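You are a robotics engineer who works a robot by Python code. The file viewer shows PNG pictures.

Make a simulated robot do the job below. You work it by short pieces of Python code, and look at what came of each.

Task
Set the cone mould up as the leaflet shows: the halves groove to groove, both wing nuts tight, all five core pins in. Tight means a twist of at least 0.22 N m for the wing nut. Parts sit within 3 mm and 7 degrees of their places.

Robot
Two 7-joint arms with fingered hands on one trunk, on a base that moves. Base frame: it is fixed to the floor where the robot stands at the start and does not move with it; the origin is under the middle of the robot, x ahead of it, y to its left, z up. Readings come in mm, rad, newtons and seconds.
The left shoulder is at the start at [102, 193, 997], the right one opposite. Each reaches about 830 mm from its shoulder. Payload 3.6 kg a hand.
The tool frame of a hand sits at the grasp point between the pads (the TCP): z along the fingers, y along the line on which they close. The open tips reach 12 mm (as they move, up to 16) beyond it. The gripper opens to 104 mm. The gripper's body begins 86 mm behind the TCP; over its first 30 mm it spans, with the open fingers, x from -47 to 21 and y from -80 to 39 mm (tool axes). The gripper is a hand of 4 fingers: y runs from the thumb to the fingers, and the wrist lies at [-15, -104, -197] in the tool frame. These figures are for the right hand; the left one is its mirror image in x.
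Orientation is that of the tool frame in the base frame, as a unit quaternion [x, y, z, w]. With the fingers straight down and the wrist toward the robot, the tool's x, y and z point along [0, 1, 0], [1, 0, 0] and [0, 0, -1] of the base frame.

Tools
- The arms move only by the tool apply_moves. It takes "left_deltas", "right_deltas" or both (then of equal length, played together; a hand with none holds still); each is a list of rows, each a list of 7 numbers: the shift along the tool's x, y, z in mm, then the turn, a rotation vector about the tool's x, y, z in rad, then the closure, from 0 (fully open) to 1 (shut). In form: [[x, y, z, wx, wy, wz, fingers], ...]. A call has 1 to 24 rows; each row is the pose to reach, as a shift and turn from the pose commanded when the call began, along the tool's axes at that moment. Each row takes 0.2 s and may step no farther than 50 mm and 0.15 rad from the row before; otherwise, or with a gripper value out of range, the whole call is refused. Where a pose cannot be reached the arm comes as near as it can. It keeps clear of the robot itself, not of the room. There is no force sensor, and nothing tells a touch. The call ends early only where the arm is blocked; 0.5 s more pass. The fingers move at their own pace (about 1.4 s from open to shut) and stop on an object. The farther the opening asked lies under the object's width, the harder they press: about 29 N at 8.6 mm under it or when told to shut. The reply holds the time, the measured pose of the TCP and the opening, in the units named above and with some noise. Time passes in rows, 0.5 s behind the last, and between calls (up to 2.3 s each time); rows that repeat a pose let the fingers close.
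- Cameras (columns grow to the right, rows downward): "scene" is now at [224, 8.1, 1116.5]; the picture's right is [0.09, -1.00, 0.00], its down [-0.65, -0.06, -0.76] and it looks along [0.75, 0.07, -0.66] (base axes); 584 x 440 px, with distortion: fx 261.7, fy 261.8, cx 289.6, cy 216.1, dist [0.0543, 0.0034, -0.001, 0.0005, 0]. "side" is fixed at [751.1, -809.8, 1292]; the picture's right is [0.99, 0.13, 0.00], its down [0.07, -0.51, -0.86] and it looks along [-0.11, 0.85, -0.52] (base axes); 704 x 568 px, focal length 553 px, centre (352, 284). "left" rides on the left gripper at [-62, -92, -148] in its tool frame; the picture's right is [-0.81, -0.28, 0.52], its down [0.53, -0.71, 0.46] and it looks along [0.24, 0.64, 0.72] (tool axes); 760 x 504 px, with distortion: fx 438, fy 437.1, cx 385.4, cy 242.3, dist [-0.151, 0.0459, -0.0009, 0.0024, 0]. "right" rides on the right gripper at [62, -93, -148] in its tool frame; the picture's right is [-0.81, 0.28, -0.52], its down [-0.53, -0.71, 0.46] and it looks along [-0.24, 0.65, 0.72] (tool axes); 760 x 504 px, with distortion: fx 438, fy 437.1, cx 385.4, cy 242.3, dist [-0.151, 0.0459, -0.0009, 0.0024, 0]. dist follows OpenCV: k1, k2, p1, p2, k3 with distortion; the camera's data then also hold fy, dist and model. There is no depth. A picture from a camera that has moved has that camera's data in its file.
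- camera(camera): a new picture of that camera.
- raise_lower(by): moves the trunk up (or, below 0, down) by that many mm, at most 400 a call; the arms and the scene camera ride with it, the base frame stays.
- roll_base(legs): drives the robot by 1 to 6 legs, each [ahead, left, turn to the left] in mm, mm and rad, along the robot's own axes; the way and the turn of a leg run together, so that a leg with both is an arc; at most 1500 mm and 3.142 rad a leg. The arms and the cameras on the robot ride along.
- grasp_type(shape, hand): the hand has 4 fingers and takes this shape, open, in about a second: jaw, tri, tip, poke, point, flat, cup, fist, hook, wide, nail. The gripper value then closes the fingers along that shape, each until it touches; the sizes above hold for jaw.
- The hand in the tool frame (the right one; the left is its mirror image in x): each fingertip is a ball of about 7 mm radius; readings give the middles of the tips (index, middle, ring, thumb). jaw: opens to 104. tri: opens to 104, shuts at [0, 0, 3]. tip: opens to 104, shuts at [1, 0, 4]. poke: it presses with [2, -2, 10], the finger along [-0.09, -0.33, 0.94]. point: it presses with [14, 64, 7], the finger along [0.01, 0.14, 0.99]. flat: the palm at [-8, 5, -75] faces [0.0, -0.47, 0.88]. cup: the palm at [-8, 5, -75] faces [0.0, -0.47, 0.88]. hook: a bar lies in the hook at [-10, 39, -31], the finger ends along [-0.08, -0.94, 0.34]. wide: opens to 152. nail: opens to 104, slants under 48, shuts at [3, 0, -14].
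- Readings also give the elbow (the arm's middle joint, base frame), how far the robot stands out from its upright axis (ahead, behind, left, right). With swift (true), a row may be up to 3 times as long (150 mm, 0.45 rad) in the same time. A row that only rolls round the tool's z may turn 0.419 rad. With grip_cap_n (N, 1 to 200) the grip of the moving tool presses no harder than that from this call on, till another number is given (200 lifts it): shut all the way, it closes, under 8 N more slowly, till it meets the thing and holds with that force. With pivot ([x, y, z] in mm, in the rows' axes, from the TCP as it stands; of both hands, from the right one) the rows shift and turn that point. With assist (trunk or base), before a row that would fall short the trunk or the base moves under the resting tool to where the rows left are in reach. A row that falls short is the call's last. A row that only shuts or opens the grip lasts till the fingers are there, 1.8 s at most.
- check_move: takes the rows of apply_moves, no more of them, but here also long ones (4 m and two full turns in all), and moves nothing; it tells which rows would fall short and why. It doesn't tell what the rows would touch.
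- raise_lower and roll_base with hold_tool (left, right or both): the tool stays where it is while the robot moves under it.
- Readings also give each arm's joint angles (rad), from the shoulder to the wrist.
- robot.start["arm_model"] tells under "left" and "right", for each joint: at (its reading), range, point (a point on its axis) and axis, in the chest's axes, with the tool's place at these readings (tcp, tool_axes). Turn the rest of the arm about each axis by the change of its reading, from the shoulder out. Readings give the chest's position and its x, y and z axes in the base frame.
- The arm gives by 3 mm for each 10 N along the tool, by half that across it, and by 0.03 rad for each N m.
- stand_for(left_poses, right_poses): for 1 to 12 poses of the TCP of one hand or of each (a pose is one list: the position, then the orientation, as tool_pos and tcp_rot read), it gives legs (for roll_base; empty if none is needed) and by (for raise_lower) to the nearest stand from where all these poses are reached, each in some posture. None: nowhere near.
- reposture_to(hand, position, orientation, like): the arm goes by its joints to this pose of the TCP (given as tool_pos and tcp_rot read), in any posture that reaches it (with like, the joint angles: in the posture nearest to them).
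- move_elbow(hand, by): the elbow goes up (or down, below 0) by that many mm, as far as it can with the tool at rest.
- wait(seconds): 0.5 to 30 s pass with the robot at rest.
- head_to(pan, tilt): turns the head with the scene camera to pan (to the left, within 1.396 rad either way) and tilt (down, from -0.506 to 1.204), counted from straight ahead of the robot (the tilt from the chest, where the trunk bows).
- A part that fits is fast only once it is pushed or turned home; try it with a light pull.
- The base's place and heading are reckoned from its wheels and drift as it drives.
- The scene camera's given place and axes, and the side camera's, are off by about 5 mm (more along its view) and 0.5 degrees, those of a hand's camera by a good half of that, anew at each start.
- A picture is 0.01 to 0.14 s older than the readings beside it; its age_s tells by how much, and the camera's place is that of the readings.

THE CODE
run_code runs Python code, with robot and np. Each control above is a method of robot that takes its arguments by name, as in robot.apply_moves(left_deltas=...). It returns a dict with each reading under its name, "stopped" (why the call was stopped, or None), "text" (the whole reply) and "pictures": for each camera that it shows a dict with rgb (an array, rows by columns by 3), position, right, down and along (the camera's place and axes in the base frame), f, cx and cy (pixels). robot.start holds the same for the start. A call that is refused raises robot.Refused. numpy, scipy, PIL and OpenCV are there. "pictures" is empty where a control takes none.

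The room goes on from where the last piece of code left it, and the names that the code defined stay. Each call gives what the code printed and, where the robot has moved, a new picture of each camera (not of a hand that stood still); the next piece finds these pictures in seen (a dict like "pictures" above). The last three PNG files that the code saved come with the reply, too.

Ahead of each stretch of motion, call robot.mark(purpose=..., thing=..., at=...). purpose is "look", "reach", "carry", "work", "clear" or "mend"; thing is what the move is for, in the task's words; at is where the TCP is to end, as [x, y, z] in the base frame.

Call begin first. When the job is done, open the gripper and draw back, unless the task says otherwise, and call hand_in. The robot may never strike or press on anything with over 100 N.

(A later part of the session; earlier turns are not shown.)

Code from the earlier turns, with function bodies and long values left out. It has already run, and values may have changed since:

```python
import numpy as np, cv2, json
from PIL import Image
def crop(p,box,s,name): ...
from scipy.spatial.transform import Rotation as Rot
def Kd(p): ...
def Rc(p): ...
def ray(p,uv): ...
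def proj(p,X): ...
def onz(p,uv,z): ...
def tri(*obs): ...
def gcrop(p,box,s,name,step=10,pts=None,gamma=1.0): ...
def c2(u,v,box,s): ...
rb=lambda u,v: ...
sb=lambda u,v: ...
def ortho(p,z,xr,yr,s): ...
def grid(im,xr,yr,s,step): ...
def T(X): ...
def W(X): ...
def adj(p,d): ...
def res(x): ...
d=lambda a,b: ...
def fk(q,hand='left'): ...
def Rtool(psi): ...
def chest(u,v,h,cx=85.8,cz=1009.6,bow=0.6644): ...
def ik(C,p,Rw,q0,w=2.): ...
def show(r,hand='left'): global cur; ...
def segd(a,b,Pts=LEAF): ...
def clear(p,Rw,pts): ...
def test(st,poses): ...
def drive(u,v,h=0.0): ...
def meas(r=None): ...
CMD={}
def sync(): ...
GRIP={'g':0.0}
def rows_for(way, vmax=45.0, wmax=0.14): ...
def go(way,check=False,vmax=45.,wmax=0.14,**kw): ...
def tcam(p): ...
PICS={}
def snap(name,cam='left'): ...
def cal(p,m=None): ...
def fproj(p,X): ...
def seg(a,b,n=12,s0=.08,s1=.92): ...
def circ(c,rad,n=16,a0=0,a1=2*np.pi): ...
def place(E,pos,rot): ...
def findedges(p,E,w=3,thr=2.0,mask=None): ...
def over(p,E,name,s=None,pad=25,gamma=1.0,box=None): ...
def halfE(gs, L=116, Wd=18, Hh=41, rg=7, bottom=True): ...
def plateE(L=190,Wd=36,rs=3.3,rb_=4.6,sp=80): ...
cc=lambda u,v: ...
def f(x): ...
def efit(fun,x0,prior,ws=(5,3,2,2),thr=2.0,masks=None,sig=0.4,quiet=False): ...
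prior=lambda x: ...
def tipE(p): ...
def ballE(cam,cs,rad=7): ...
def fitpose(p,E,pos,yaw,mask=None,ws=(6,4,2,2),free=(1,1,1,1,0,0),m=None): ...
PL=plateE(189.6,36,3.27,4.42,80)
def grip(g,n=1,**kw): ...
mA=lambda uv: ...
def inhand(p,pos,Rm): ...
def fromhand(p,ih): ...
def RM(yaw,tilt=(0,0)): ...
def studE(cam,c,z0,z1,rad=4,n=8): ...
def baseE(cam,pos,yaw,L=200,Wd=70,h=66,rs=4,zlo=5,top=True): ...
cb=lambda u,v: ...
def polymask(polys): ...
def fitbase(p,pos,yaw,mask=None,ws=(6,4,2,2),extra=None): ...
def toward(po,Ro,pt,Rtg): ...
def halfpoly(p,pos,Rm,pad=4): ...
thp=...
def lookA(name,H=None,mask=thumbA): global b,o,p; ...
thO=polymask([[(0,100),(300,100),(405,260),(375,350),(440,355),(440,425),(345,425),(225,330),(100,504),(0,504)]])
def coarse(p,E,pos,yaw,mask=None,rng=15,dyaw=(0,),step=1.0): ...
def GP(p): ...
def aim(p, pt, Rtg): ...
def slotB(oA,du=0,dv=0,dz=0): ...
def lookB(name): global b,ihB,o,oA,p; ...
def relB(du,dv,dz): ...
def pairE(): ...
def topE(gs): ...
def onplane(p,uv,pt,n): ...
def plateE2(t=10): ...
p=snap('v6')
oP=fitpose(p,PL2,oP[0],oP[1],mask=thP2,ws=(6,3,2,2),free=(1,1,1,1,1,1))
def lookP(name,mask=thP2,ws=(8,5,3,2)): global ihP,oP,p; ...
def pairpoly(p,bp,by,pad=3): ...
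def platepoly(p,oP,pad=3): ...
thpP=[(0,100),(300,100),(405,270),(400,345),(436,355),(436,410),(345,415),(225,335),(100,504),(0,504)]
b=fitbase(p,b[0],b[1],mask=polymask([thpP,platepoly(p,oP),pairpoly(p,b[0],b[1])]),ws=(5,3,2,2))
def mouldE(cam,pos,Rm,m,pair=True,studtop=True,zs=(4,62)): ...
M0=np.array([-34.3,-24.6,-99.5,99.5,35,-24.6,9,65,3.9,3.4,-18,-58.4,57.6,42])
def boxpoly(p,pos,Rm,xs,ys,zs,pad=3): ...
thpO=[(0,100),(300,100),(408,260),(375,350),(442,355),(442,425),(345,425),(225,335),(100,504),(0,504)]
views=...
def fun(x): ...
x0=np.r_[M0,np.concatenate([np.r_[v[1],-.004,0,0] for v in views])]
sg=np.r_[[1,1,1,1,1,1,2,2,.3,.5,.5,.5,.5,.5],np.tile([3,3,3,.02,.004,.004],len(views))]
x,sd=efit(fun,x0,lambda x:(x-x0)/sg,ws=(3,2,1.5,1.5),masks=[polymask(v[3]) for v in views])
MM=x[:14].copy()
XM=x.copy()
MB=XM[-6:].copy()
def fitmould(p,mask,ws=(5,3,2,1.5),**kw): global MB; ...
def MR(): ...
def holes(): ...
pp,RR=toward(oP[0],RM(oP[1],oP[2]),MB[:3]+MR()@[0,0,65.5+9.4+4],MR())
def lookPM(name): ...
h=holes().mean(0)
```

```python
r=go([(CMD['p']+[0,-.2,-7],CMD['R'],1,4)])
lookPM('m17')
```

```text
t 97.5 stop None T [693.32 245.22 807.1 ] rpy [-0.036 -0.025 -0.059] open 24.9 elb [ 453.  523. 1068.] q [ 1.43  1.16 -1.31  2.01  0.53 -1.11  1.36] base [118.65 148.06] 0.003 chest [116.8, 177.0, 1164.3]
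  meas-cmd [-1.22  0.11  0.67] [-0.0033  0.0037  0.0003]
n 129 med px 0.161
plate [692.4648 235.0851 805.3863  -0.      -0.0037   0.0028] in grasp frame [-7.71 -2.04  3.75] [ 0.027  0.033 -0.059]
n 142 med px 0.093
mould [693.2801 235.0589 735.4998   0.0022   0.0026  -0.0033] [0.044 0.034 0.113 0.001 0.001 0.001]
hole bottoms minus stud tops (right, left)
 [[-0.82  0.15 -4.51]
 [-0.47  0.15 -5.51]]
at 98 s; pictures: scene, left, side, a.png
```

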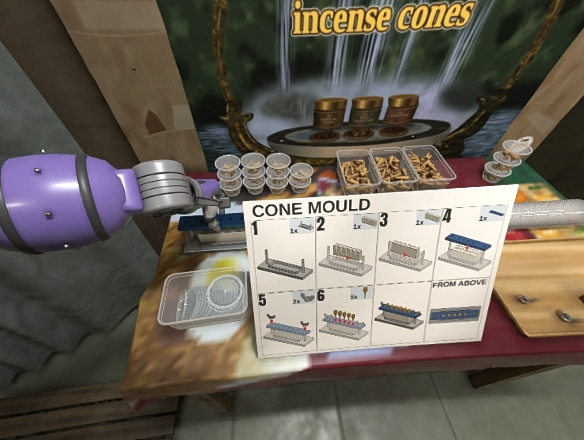

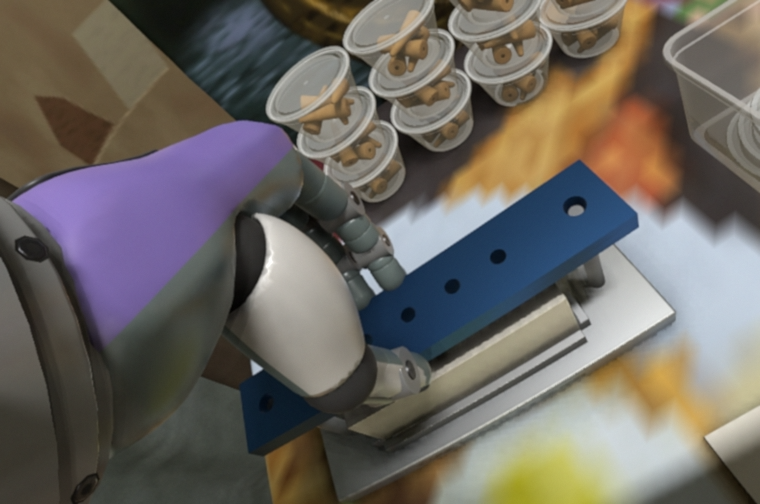

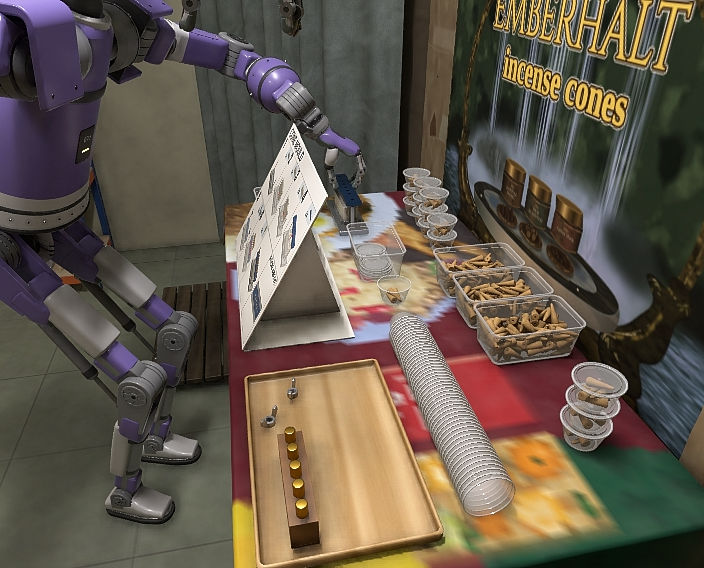

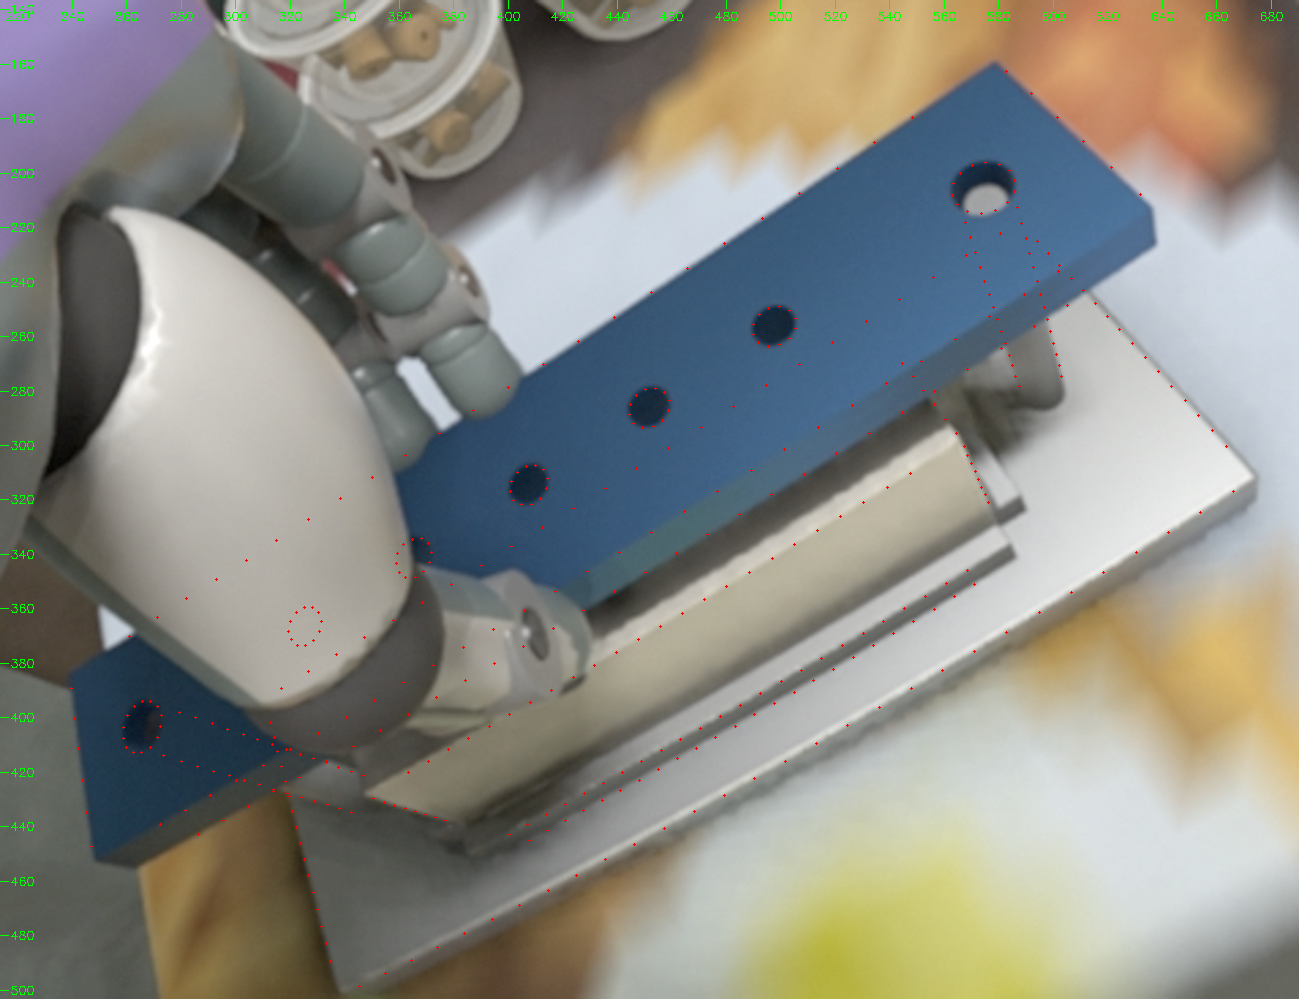

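```python
r=go([(CMD['p']+[0.6,0,-10],CMD['R'],1,2),(CMD['p']+[0.6,0,-19.8],CMD['R'],1,3)])
lookP('m18',ws=(6,3,2,2))
E=fitmould(p,polymask([thpP,platepoly(p,oP),boxpoly(p,MB[:3],MR(),(5,36),(-60,100),(0,0)),boxpoly(p,MB[:3],MR(),(-17,18),(-58,58),(42,42),5)]),studtop=False)
print(holes());over(p,np.vstack([E,oP[3][0][1]]),'a.png',gamma=.7)
```

```text
t 98.8 stop None T [694.59 243.08 796.3 ] rpy [-0.04  -0.033 -0.062] open 26.5 elb [ 455.  521. 1063.] q [ 1.4   1.14 -1.31  1.98  0.5  -1.09  1.38] base [118.65 148.06] 0.003 chest [115.4, 176.7, 1164.9]
  meas-cmd [-0.56 -2.03  9.67] [-0.0077 -0.0041 -0.0024]
n 117 med px 0.177
plate [693.1526 233.4939 797.4479  -0.0022  -0.0042   0.008 ] in grasp frame [-7.6  -2.84  0.55] [ 0.04   0.037 -0.06 ]
n 136 med px 0.105
mould [692.8164 233.9998 735.5957   0.0019  -0.0002  -0.0048] [0.043 0.034 0.106 0.001 0.001 0.001]
[[  0.19  -0.56 -12.72]
 [  0.83  -0.56 -13.37]]
at 99 s; pictures: scene, left, side, a.png
```

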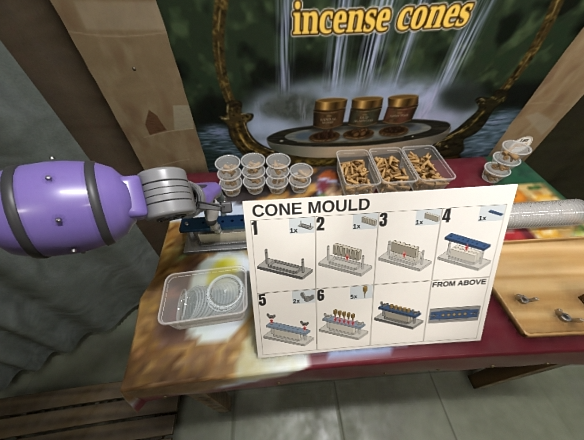

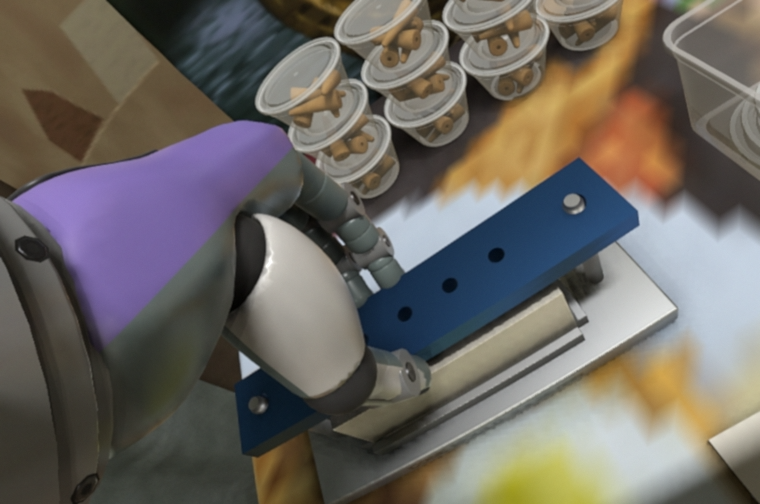

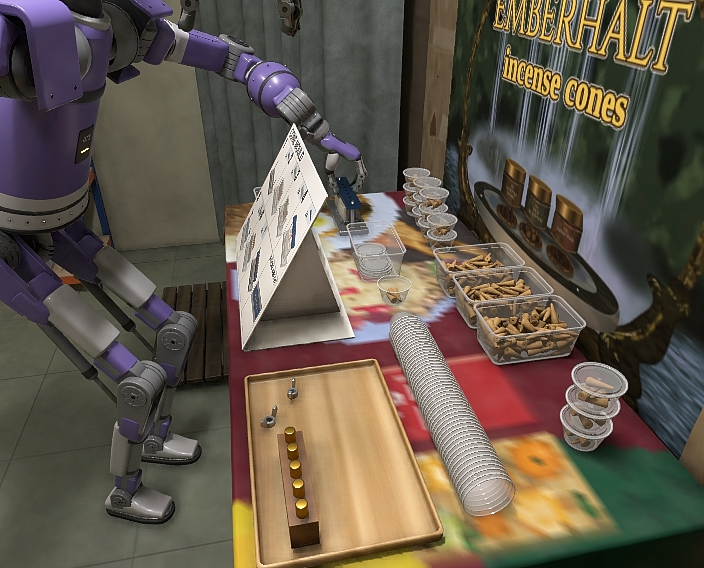

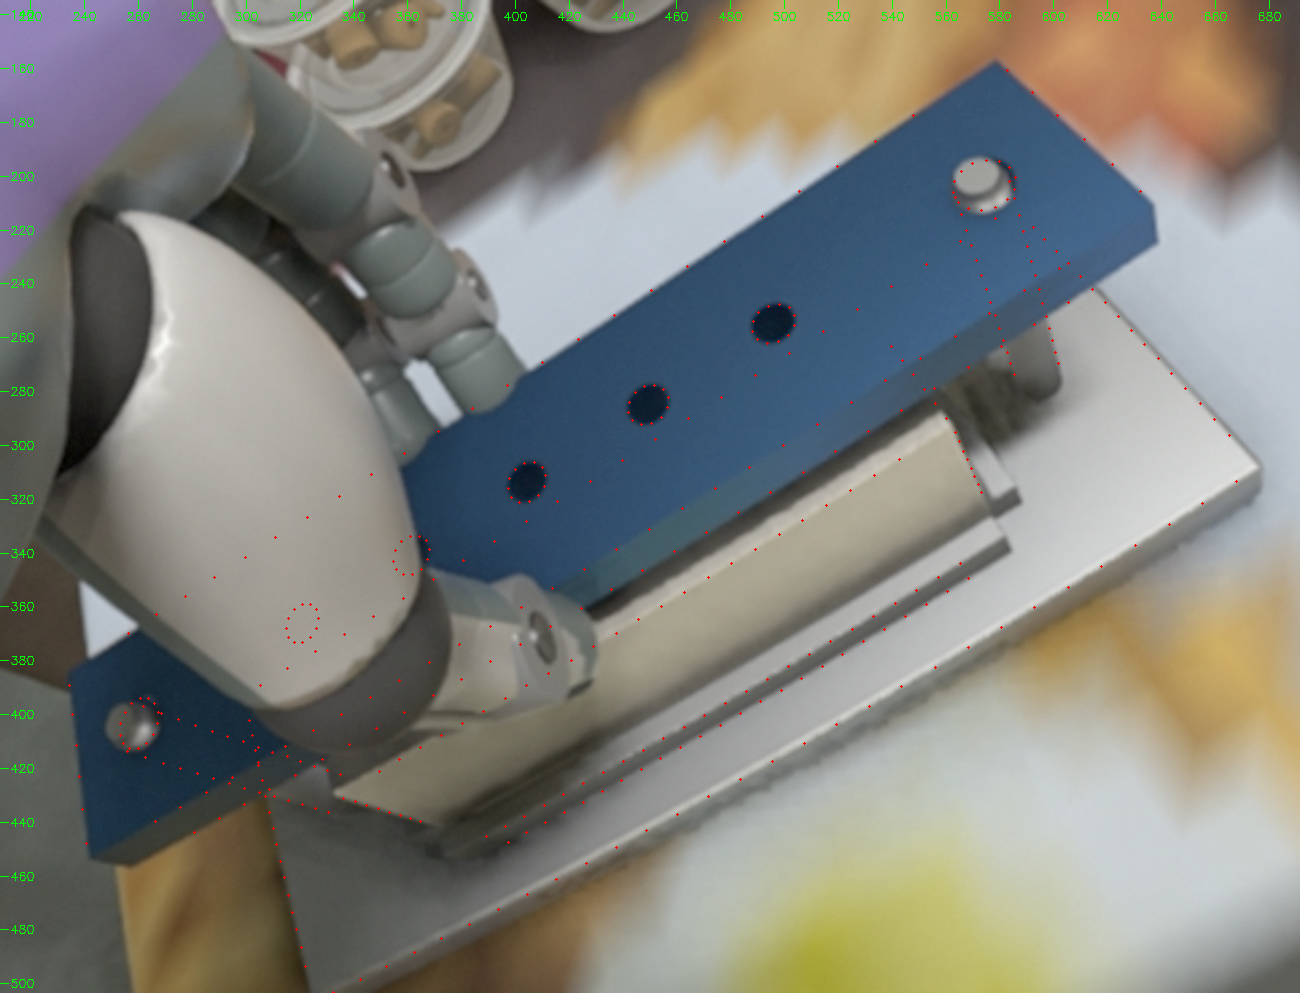

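```python
robot.mark(purpose='mend',thing='blue plate',at=list(W((695,245,788))))
r=go([(CMD['p']+[0,0,9.8],CMD['R'],1,2)])
def lookPM2(name):
    lookP(name,ws=(5,3,2,2))
    E=fitmould(p,polymask([thpP,platepoly(p,oP),boxpoly(p,MB[:3],MR(),(5,36),(-60,100),(0,0)),boxpoly(p,MB[:3],MR(),(-17,18),(-58,58),(42,42),5)]),studtop=False)
    print(holes());over(p,np.vstack([E,oP[3][0][1]]),'a.png',gamma=.7)
    a=np.hstack([np.array(Image.fromarray(p['rgb']).crop(bx).resize((600,600),Image.BICUBIC)) for bx in[(235,380,285,430),(549,180,599,230)]])
    Image.fromarray((255*(a/255.)**.6).astype(np.uint8)).save('b.png')
lookPM2('m19')
```

```text
t 99.7 stop None T [692.5  245.61 797.1 ] rpy [-0.035 -0.024 -0.057] open 25.9 elb [ 456.  522. 1063.] q [ 1.4   1.15 -1.31  1.99  0.51 -1.1   1.37] base [118.56 148.09] 0.003 chest [116.0, 176.5, 1165.1]
  meas-cmd [-2.64  0.5   0.67] [-0.0017  0.0048  0.0019]
n 121 med px 0.189
plate [694.1383 235.5273 795.8531  -0.0033   0.0099   0.0044] in grasp frame [-8.06 -2.19  1.75] [ 0.027  0.045 -0.054]
n 113 med px 0.1
mould [695.2634 234.6968 734.8899   0.002    0.0006  -0.0018] [0.054 0.037 0.112 0.001 0.001 0.003]
[[ -1.5    0.96 -14.68]
 [ -0.64   0.95 -13.19]]
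at 100 s; pictures: scene, side, a.png, b.png
```

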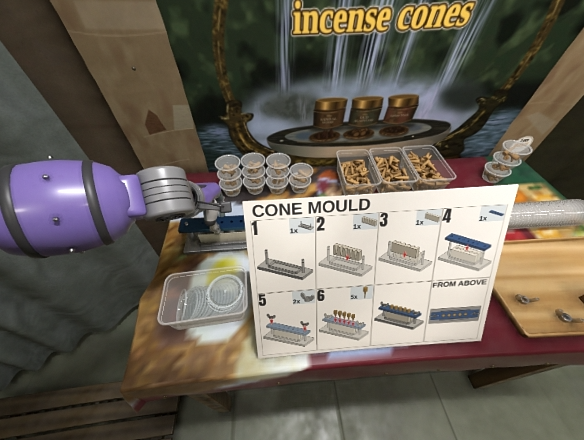

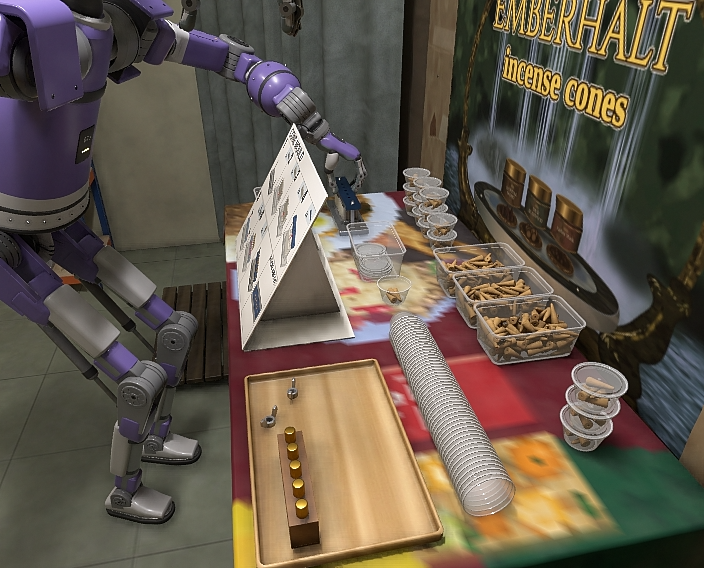

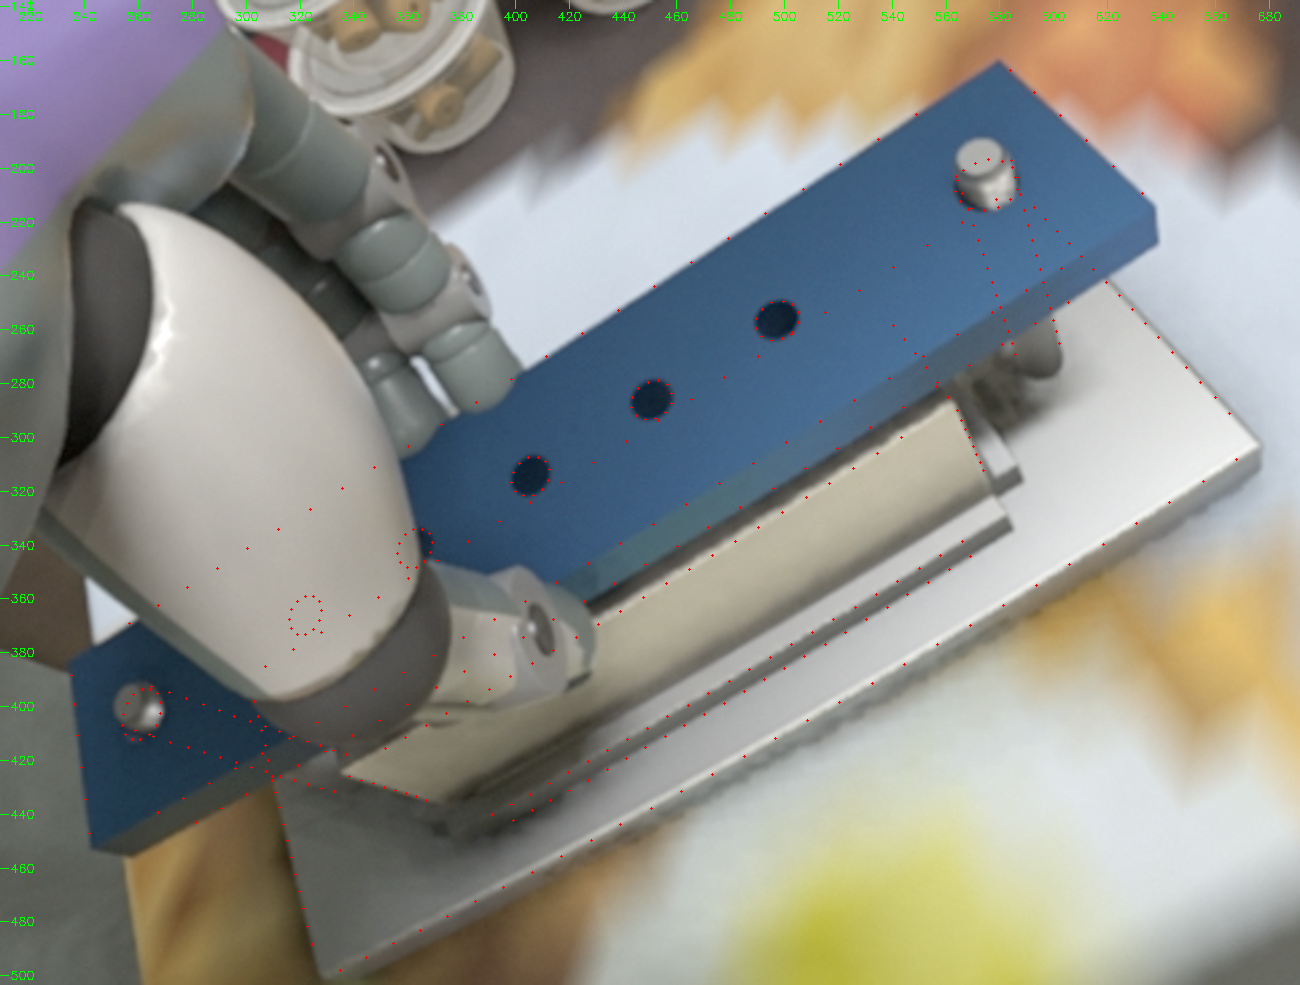

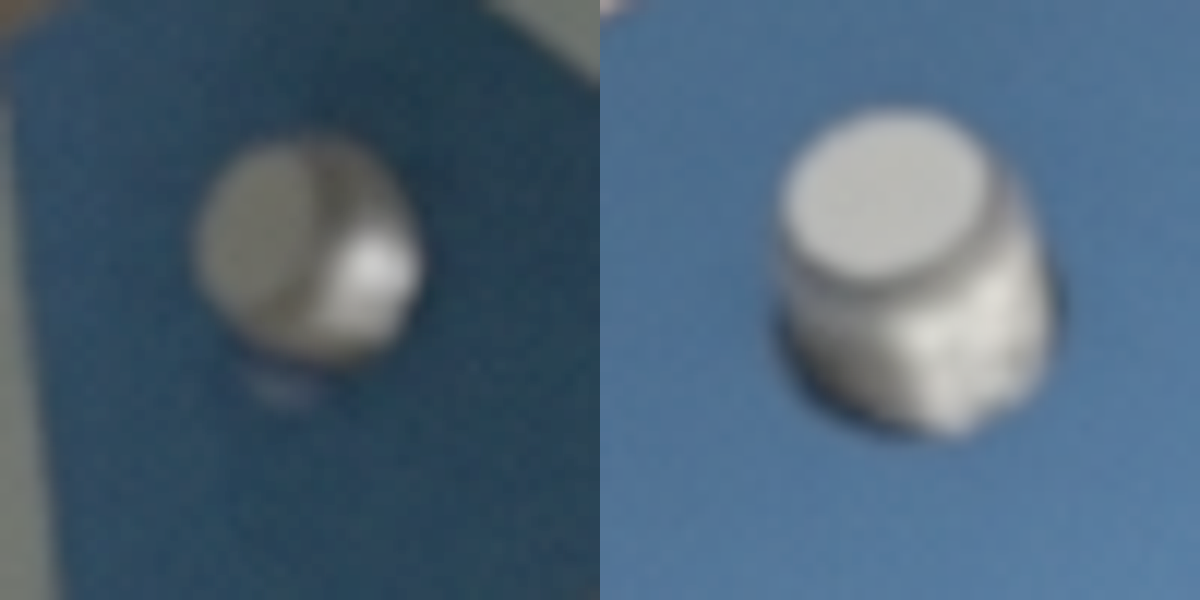

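```python
r=go([(CMD['p']+[1.2,-1.0,0],CMD['R'],1,1),(CMD['p']+[1.2,-1.0,-4],CMD['R'],1,3)])
lookPM2('m20')
```

```text
t 100.8 stop None T [694.8  244.91 793.4 ] rpy [-0.035 -0.024 -0.057] open 25.6 elb [ 455.  522. 1064.] q [ 1.4   1.14 -1.31  1.98  0.5  -1.09  1.37] base [118.65 148.06] 0.003 chest [116.1, 176.6, 1165.1]
  meas-cmd [-1.54  0.8   0.97] [-0.0017  0.0048  0.0019]
n 115 med px 0.172
plate [693.4874 234.0606 794.0211  -0.0068   0.0482   0.0099] in grasp frame [-7.81 -2.68  1.96] [ 0.034  0.083 -0.05 ]
n 116 med px 0.109
mould [693.3375 234.6177 736.016    0.0028   0.0019  -0.    ] [0.053 0.036 0.113 0.001 0.001 0.003]
[[ -0.75   0.08 -20.59]
 [  0.86  -0.1  -13.18]]
at 101 s; pictures: scene, side, a.png, b.png
```

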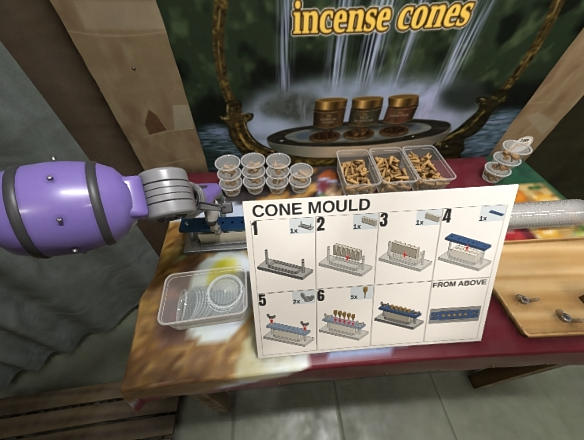

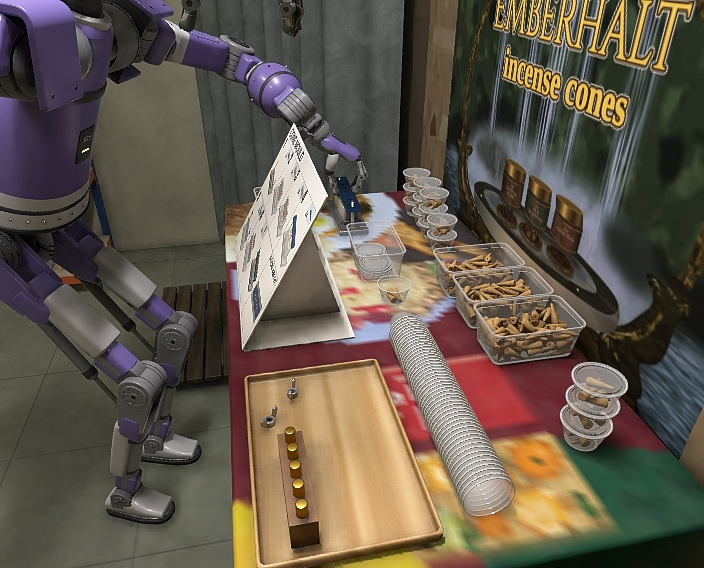

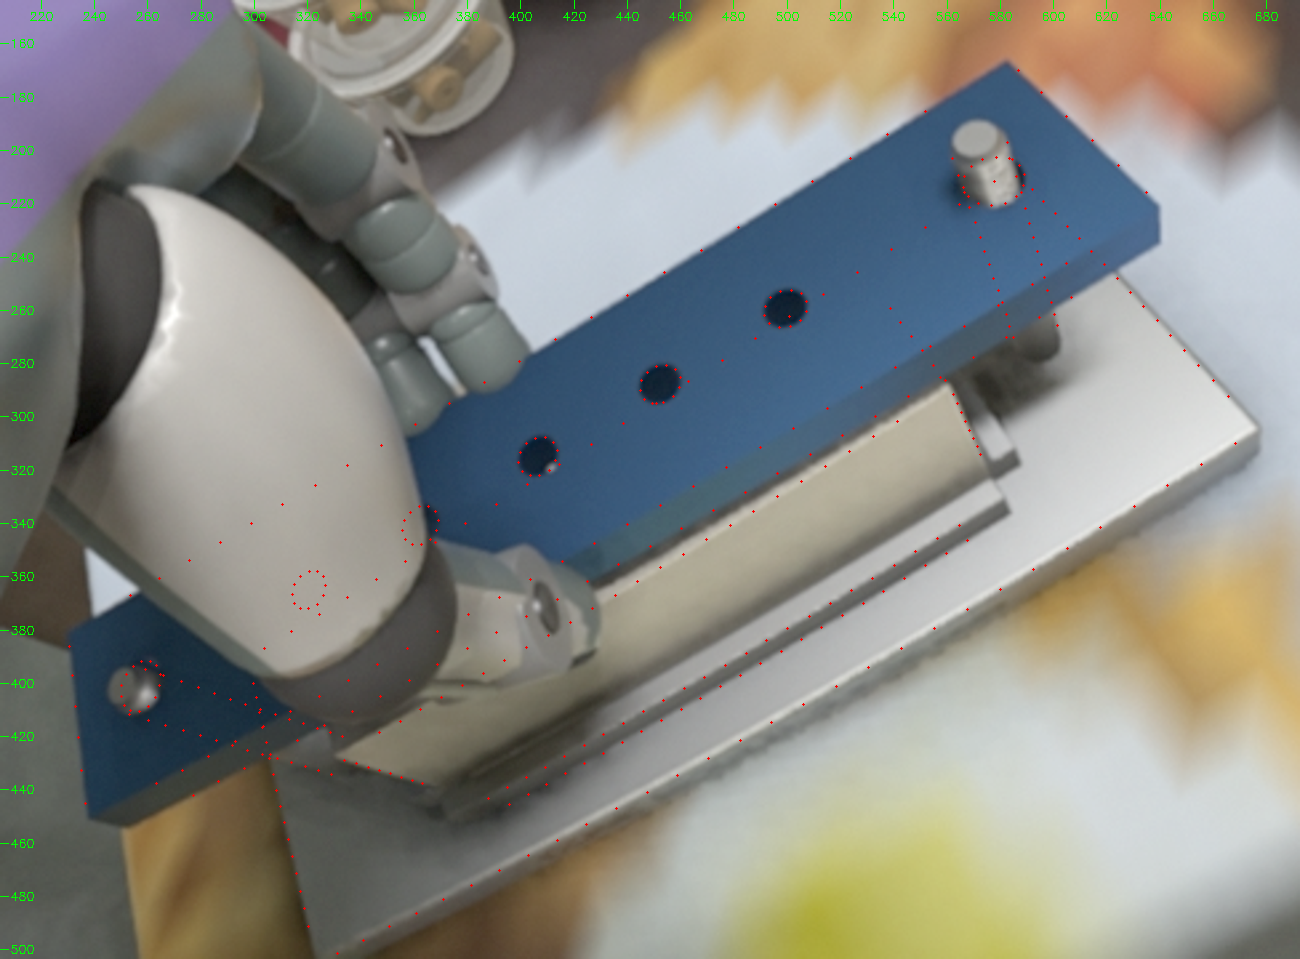

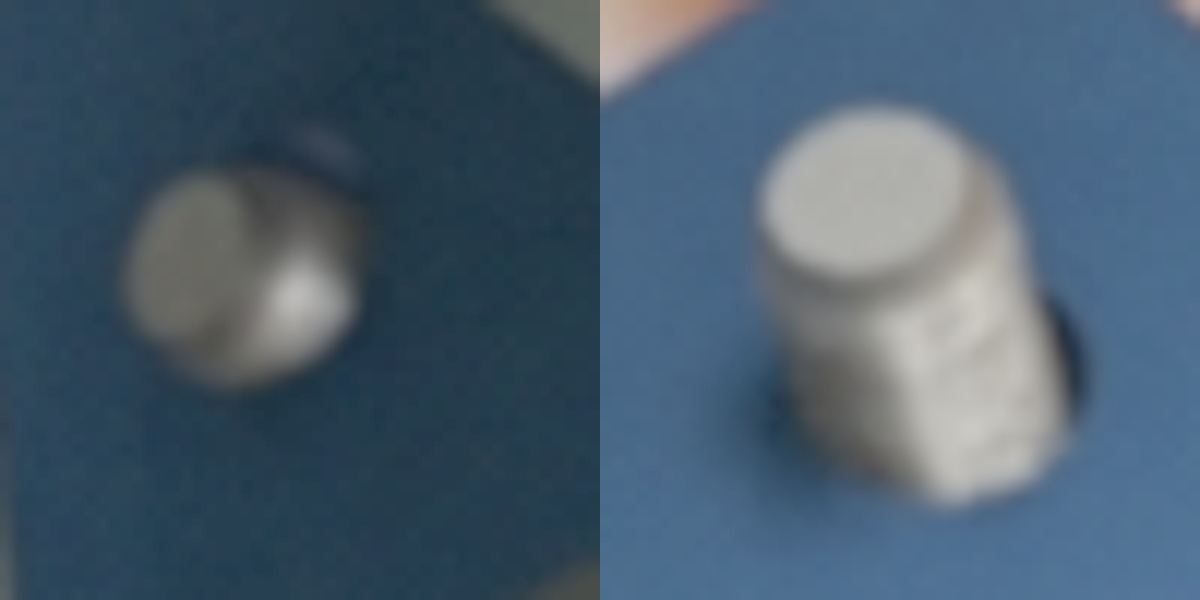

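```python
hr=oP[0]+RM(oP[1],oP[2])@[0,-80,-5]
def about(c,D,shift=(0,0,0)):
    return c+D@(CMD['p']-c)+np.array(shift),D@CMD['R']
D1=Rot.from_euler('z',0.008).as_matrix();D2=Rot.from_euler('x',-0.03).as_matrix()@D1
p1,R1_=about(hr,D1,(0,0,0));p2,R2_=about(hr,D2,(-0.15,0,0))
r=go([(p1,R1_,1,1),(p2,R2_,1,3)])
lookPM2('m21')
```

```text
t 101.9 stop None T [694.24 243.3  790.2 ] rpy [-0.071 -0.033 -0.048] open 25.6 elb [ 453.  523. 1061.] q [ 1.38  1.15 -1.3   1.97  0.49 -1.06  1.4 ] base [118.68 148.15] 0.003 chest [116.6, 177.0, 1163.6]
  meas-cmd [-1.23 -1.01  0.47] [-0.0079 -0.0023  0.0024]
n 113 med px 0.124
plate [693.3559 235.1104 790.043   -0.0005   0.015   -0.0115] in grasp frame [-7.22 -3.28  2.24] [ 0.02   0.087 -0.048]
n 126 med px 0.192
mould [693.8022 235.7472 735.4966   0.0002   0.0011   0.0109] [0.047 0.042 0.121 0.001 0.001 0.002]
[[ -0.86  -0.44 -21.47]
 [ -0.8   -0.45 -19.24]]
at 102 s; pictures: scene, left, side, a.png, b.png
```

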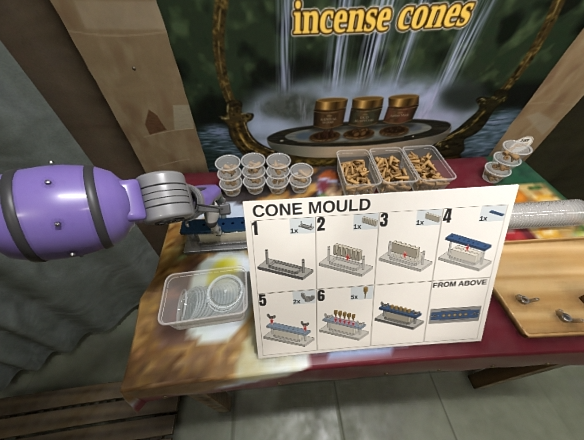

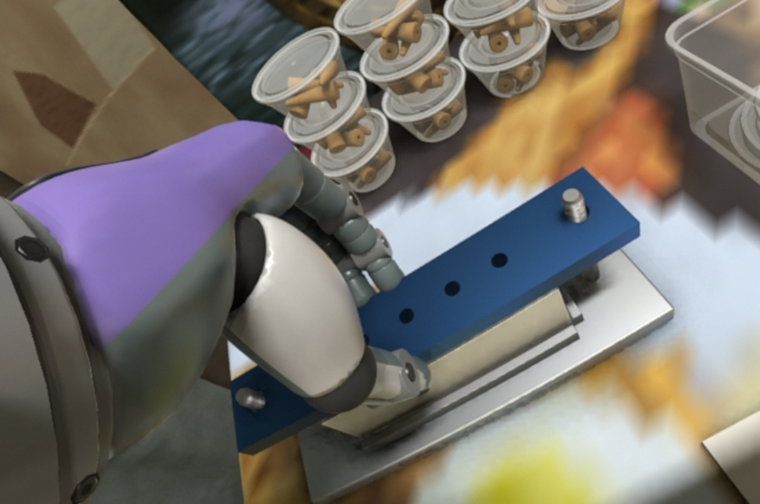

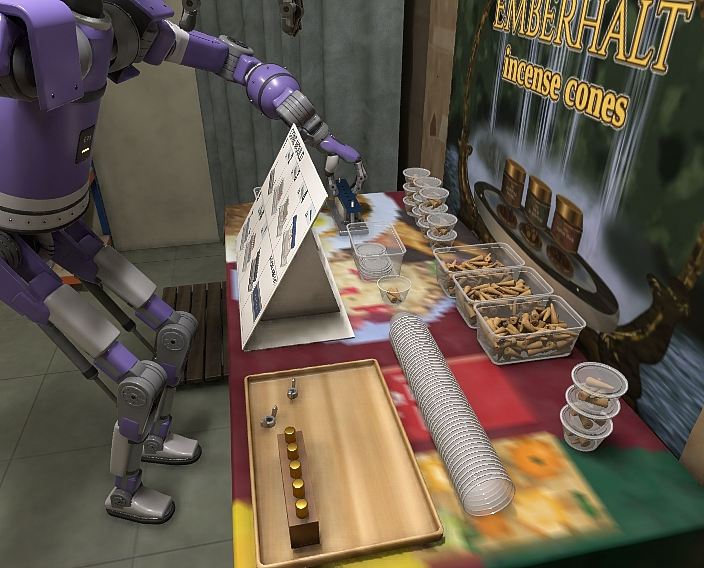

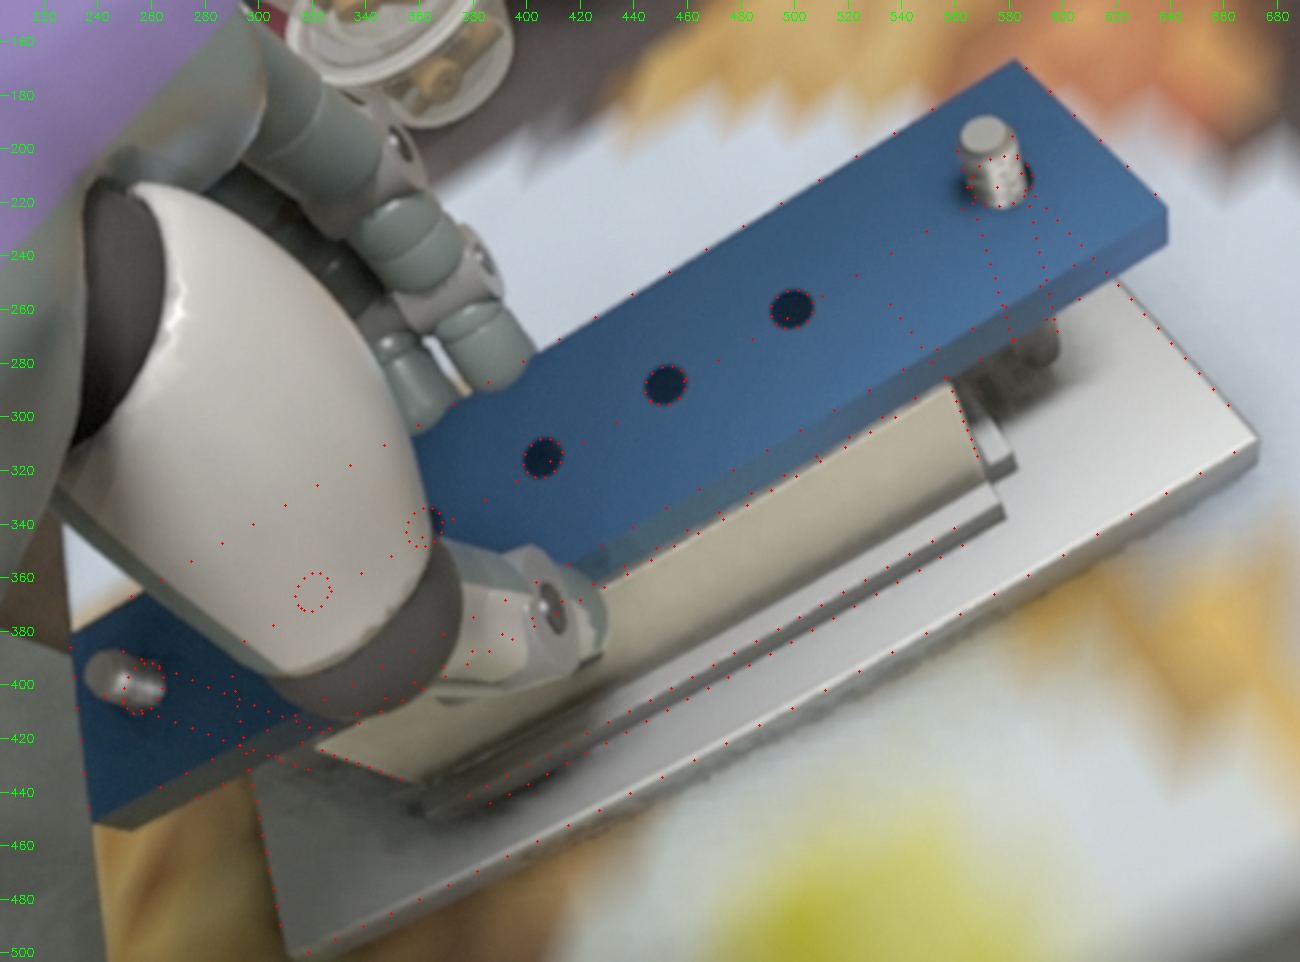

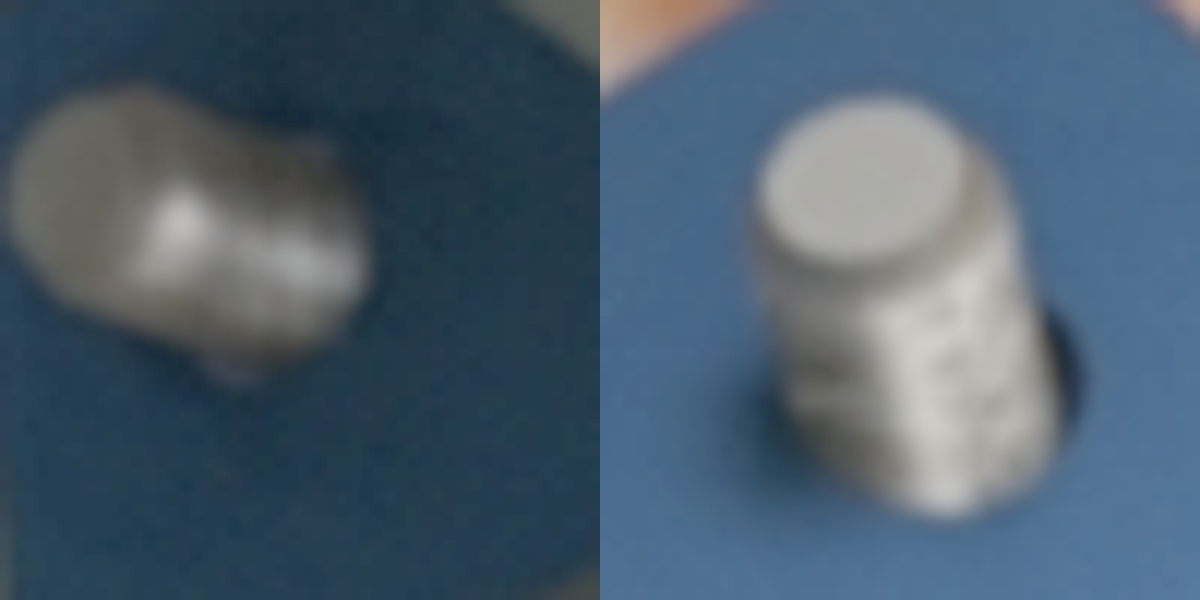

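```python
robot.mark(purpose='carry',thing='blue plate',at=list(W((695,243,786))))
r=go([(CMD['p']+[0.4,0.3,-4.5],Rot.from_euler('x',-0.01).as_matrix()@CMD['R'],1,2)])
robot.mark(purpose='clear',thing='blue plate',at=list(W((702,258,880))))
r=grip(0.5)
r=go([(CMD['p']+[1,3,25],CMD['R'],.5,1),((703,258,880),Rtool(-0.05),.5)])
p=snap('m22')
def plateTop(): 
    return np.vstack([PL[:-28],seg((-18,-94.8,0),(-18,94.8,0),30),seg((-18,-94.8,-9.4),(-18,-62,-9.4),8),seg((-18,-56,-9.4),(-18,56,-9.4),20)])
PT=plateTop()
oP=fitpose(p,PT,MB[:3]+[0,0,51.3],MB[3],mask=thO,ws=(4,3,2,2),free=(1,1,1,1,1,1))
E=fitmould(p,polymask([thpO,platepoly(p,oP,2),boxpoly(p,MB[:3],MR(),(5,36),(-60,100),(0,0))]),zs=(4,30),studtop=False)
print(holes());over(p,np.vstack([E,oP[3][0][1]]),'a.png',gamma=.7)
```

```text
t 102.5 stop None T [695.78 244.99 786.8 ] rpy [-0.077 -0.03  -0.048] open 25.6 elb [ 453.  524. 1058.] q [ 1.37  1.15 -1.3   1.97  0.48 -1.04  1.41] base [118.65 148.06] 0.003 chest [116.5, 176.7, 1163.7]
  meas-cmd [-0.09  0.38  1.57] [-0.0046  0.0004  0.0022]
t 103.9 stop None T [695.63 243.03 785.7 ] rpy [-0.08  -0.03  -0.048] open 51.5 elb [ 452.  523. 1059.] q [ 1.37  1.14 -1.3   1.96  0.48 -1.04  1.41] base [118.65 148.06] 0.003 chest [116.6, 176.5, 1163.6]
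  meas-cmd [-0.25 -1.58  0.47] [-0.0073  0.001   0.0022]
t 105.0 stop None T [703.56 257.85 880.3 ] rpy [-0.002  0.006 -0.049] open 51.8 elb [ 457.  530. 1098.] q [ 1.59  1.2  -1.25  2.05  0.76 -1.26  1.21] base [118.56 148.09] 0.003 chest [116.7, 176.5, 1163.2]
  meas-cmd [ 0.56 -0.15  0.3 ] [-0.0017  0.0061  0.0006]
n 142 med px 0.119
 pos [694.08 233.64 786.9 ] yaw -0.0033 tilt 0.0001 0.0015 sd [0.057 0.048 0.168 0.001 0.003 0.005]
n 126 med px 0.204
mould [693.6712 234.122  735.4879   0.0006   0.0005   0.0205] [0.061 0.078 0.293 0.001 0.002 0.002]
[[ -0.77  -0.46 -23.46]
 [ -0.15  -0.46 -23.51]]
at 105 s; pictures: scene, left, side, a.png
```

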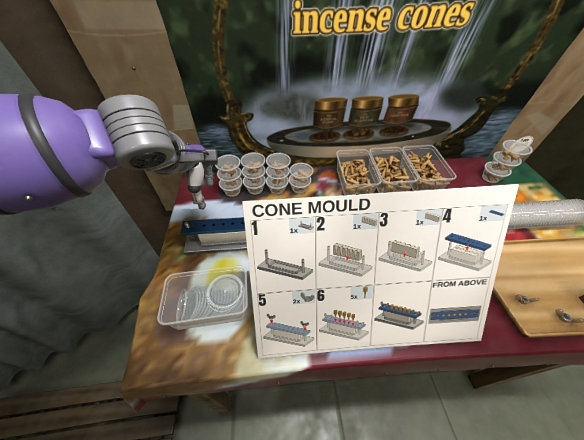

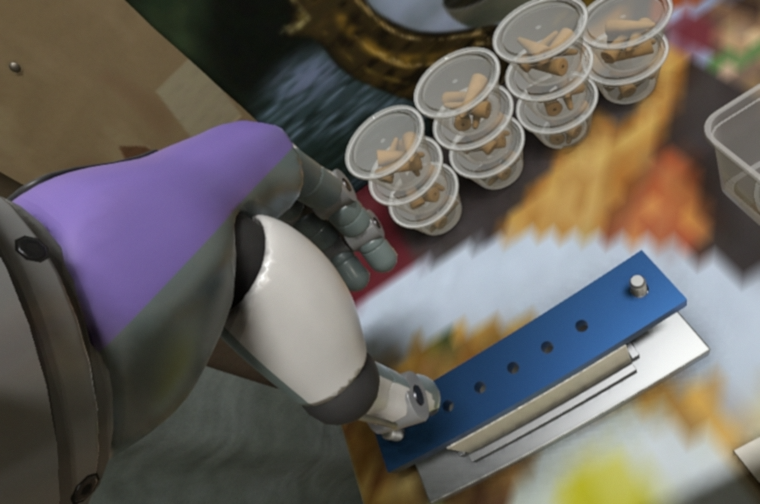

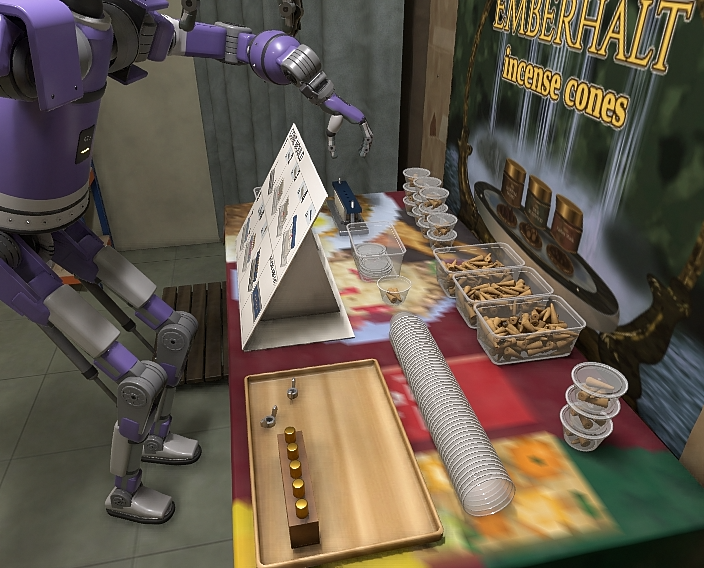

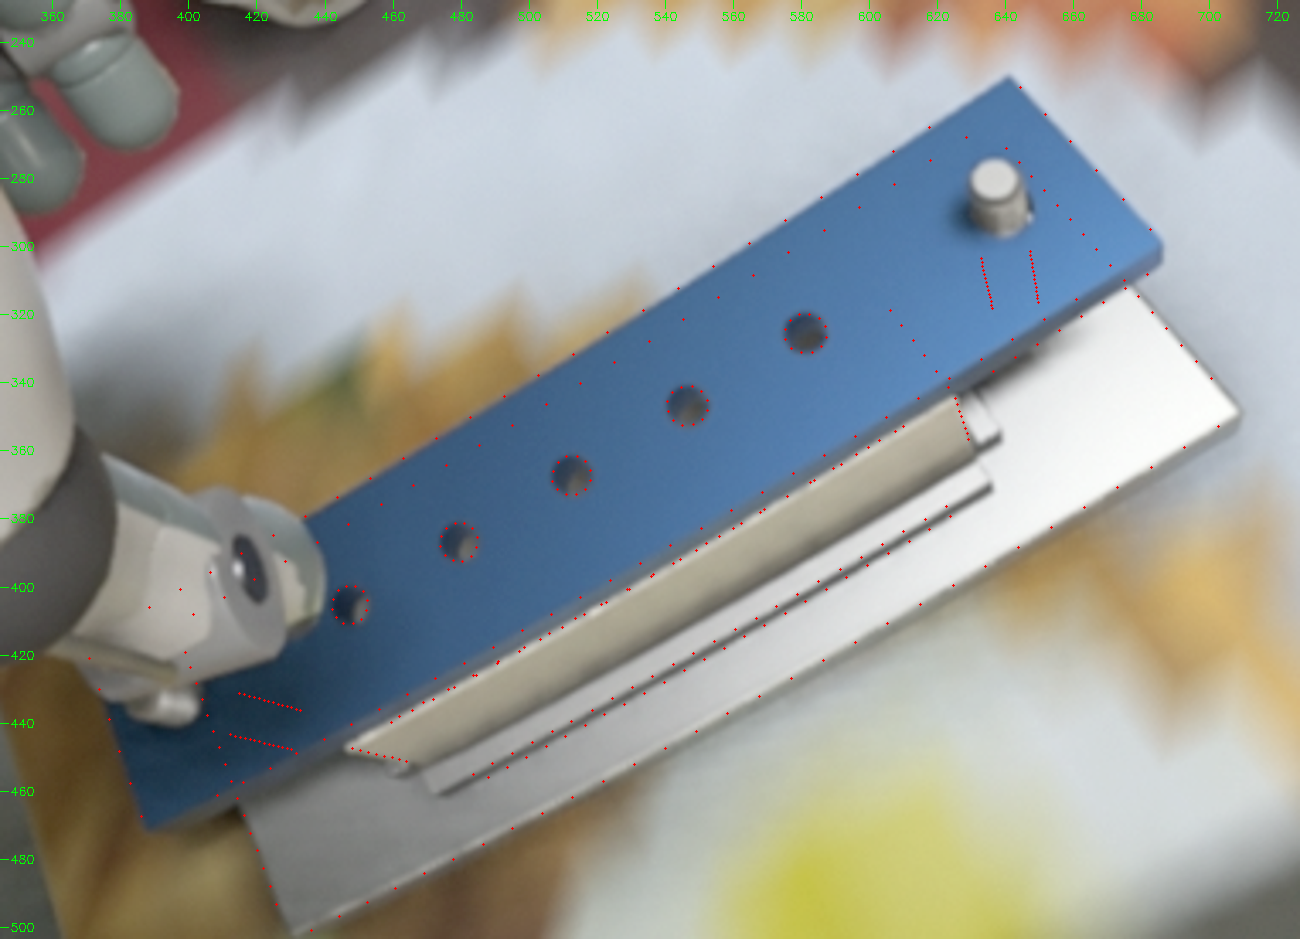

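```python
robot.mark(purpose='reach',thing='wing nut',at=list(W((488,-392,735))))
r=go([((704,250,960),Rtool(-0.1),.3),((680,215,1045),Rtool(-0.2),0)])
r=drive(-10,-440)
r=robot.grasp_type(shape='nail',hand='left');show(r);GRIP['g']=0;sync();print(r['left_fingertips'])
p=snap('n0')
r=go([((510,-400,930),Rtool(-0.25),.4),((488,-392,810),Rtool(-0.28),.72)])
p=snap('n1');print(p['tips'])
gcrop(p,(340,250,640,504),4.4,'a.png',gamma=.8)
s_=snap('sn1','side');gcrop(s_,(240,310,350,440),8,'b.png',gamma=.8)
```

```text
t 106.4 stop None T [ 679.24  215.81 1044.6 ] rpy [-0.003 -0.003 -0.202] open 101.2 elb [ 487.  505. 1140.] q [ 1.89  1.11 -1.05  2.11  1.11 -1.6   1.02] base [118.65 148.06] 0.003 chest [115.7, 177.0, 1166.2]
  meas-cmd [-0.76  0.81 -0.4 ] [-0.0035 -0.002  -0.0015]
t 112.2 stop None T [ 549.84 -375.49 1044.4 ] rpy [-0.002 -0.001 -0.194] open 96.7 elb [ 356.  -85. 1142.] q [ 1.89  1.11 -1.05  2.11  1.11 -1.6   1.02] base [ -12.9  -443.97] 0.012 chest [189.9, -423.8, 1165.4]
t 113.5 stop None T [ 549.15 -375.35 1042.8 ] rpy [-0.002 -0.001 -0.194] open 97.1 elb [ 353.  -85. 1140.] q [ 1.89  1.11 -1.05  2.11  1.11 -1.6   1.02] base [ -12.97 -444.16] 0.01 chest [190.1, -424.3, 1166.3]
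[[-1.3, 56.9, 2.9], [9.7, -3.0, -45.6], [24.6, -6.8, -51.0], [0.0, -59.3, 2.4]]
t 116.3 stop None T [ 486.15 -393.49  811.2 ] rpy [-0.003  0.    -0.279] open 34.2 elb [ 322.  -76. 1059.] q [ 1.35  1.12 -1.31  2.23  0.47 -1.21  1.3 ] base [ -12.97 -444.16] 0.01 chest [188.4, -423.6, 1167.9]
  meas-cmd [-1.85 -1.49  1.2 ] [-0.0027  0.0009  0.0006]
[[-2.2, 22.0, -14.5], [9.3, -2.4, -48.6], [23.9, -7.2, -55.8], [-3.0, -21.5, -16.1]]
at 116 s; pictures: scene, right, left, side, a.png, b.png
```

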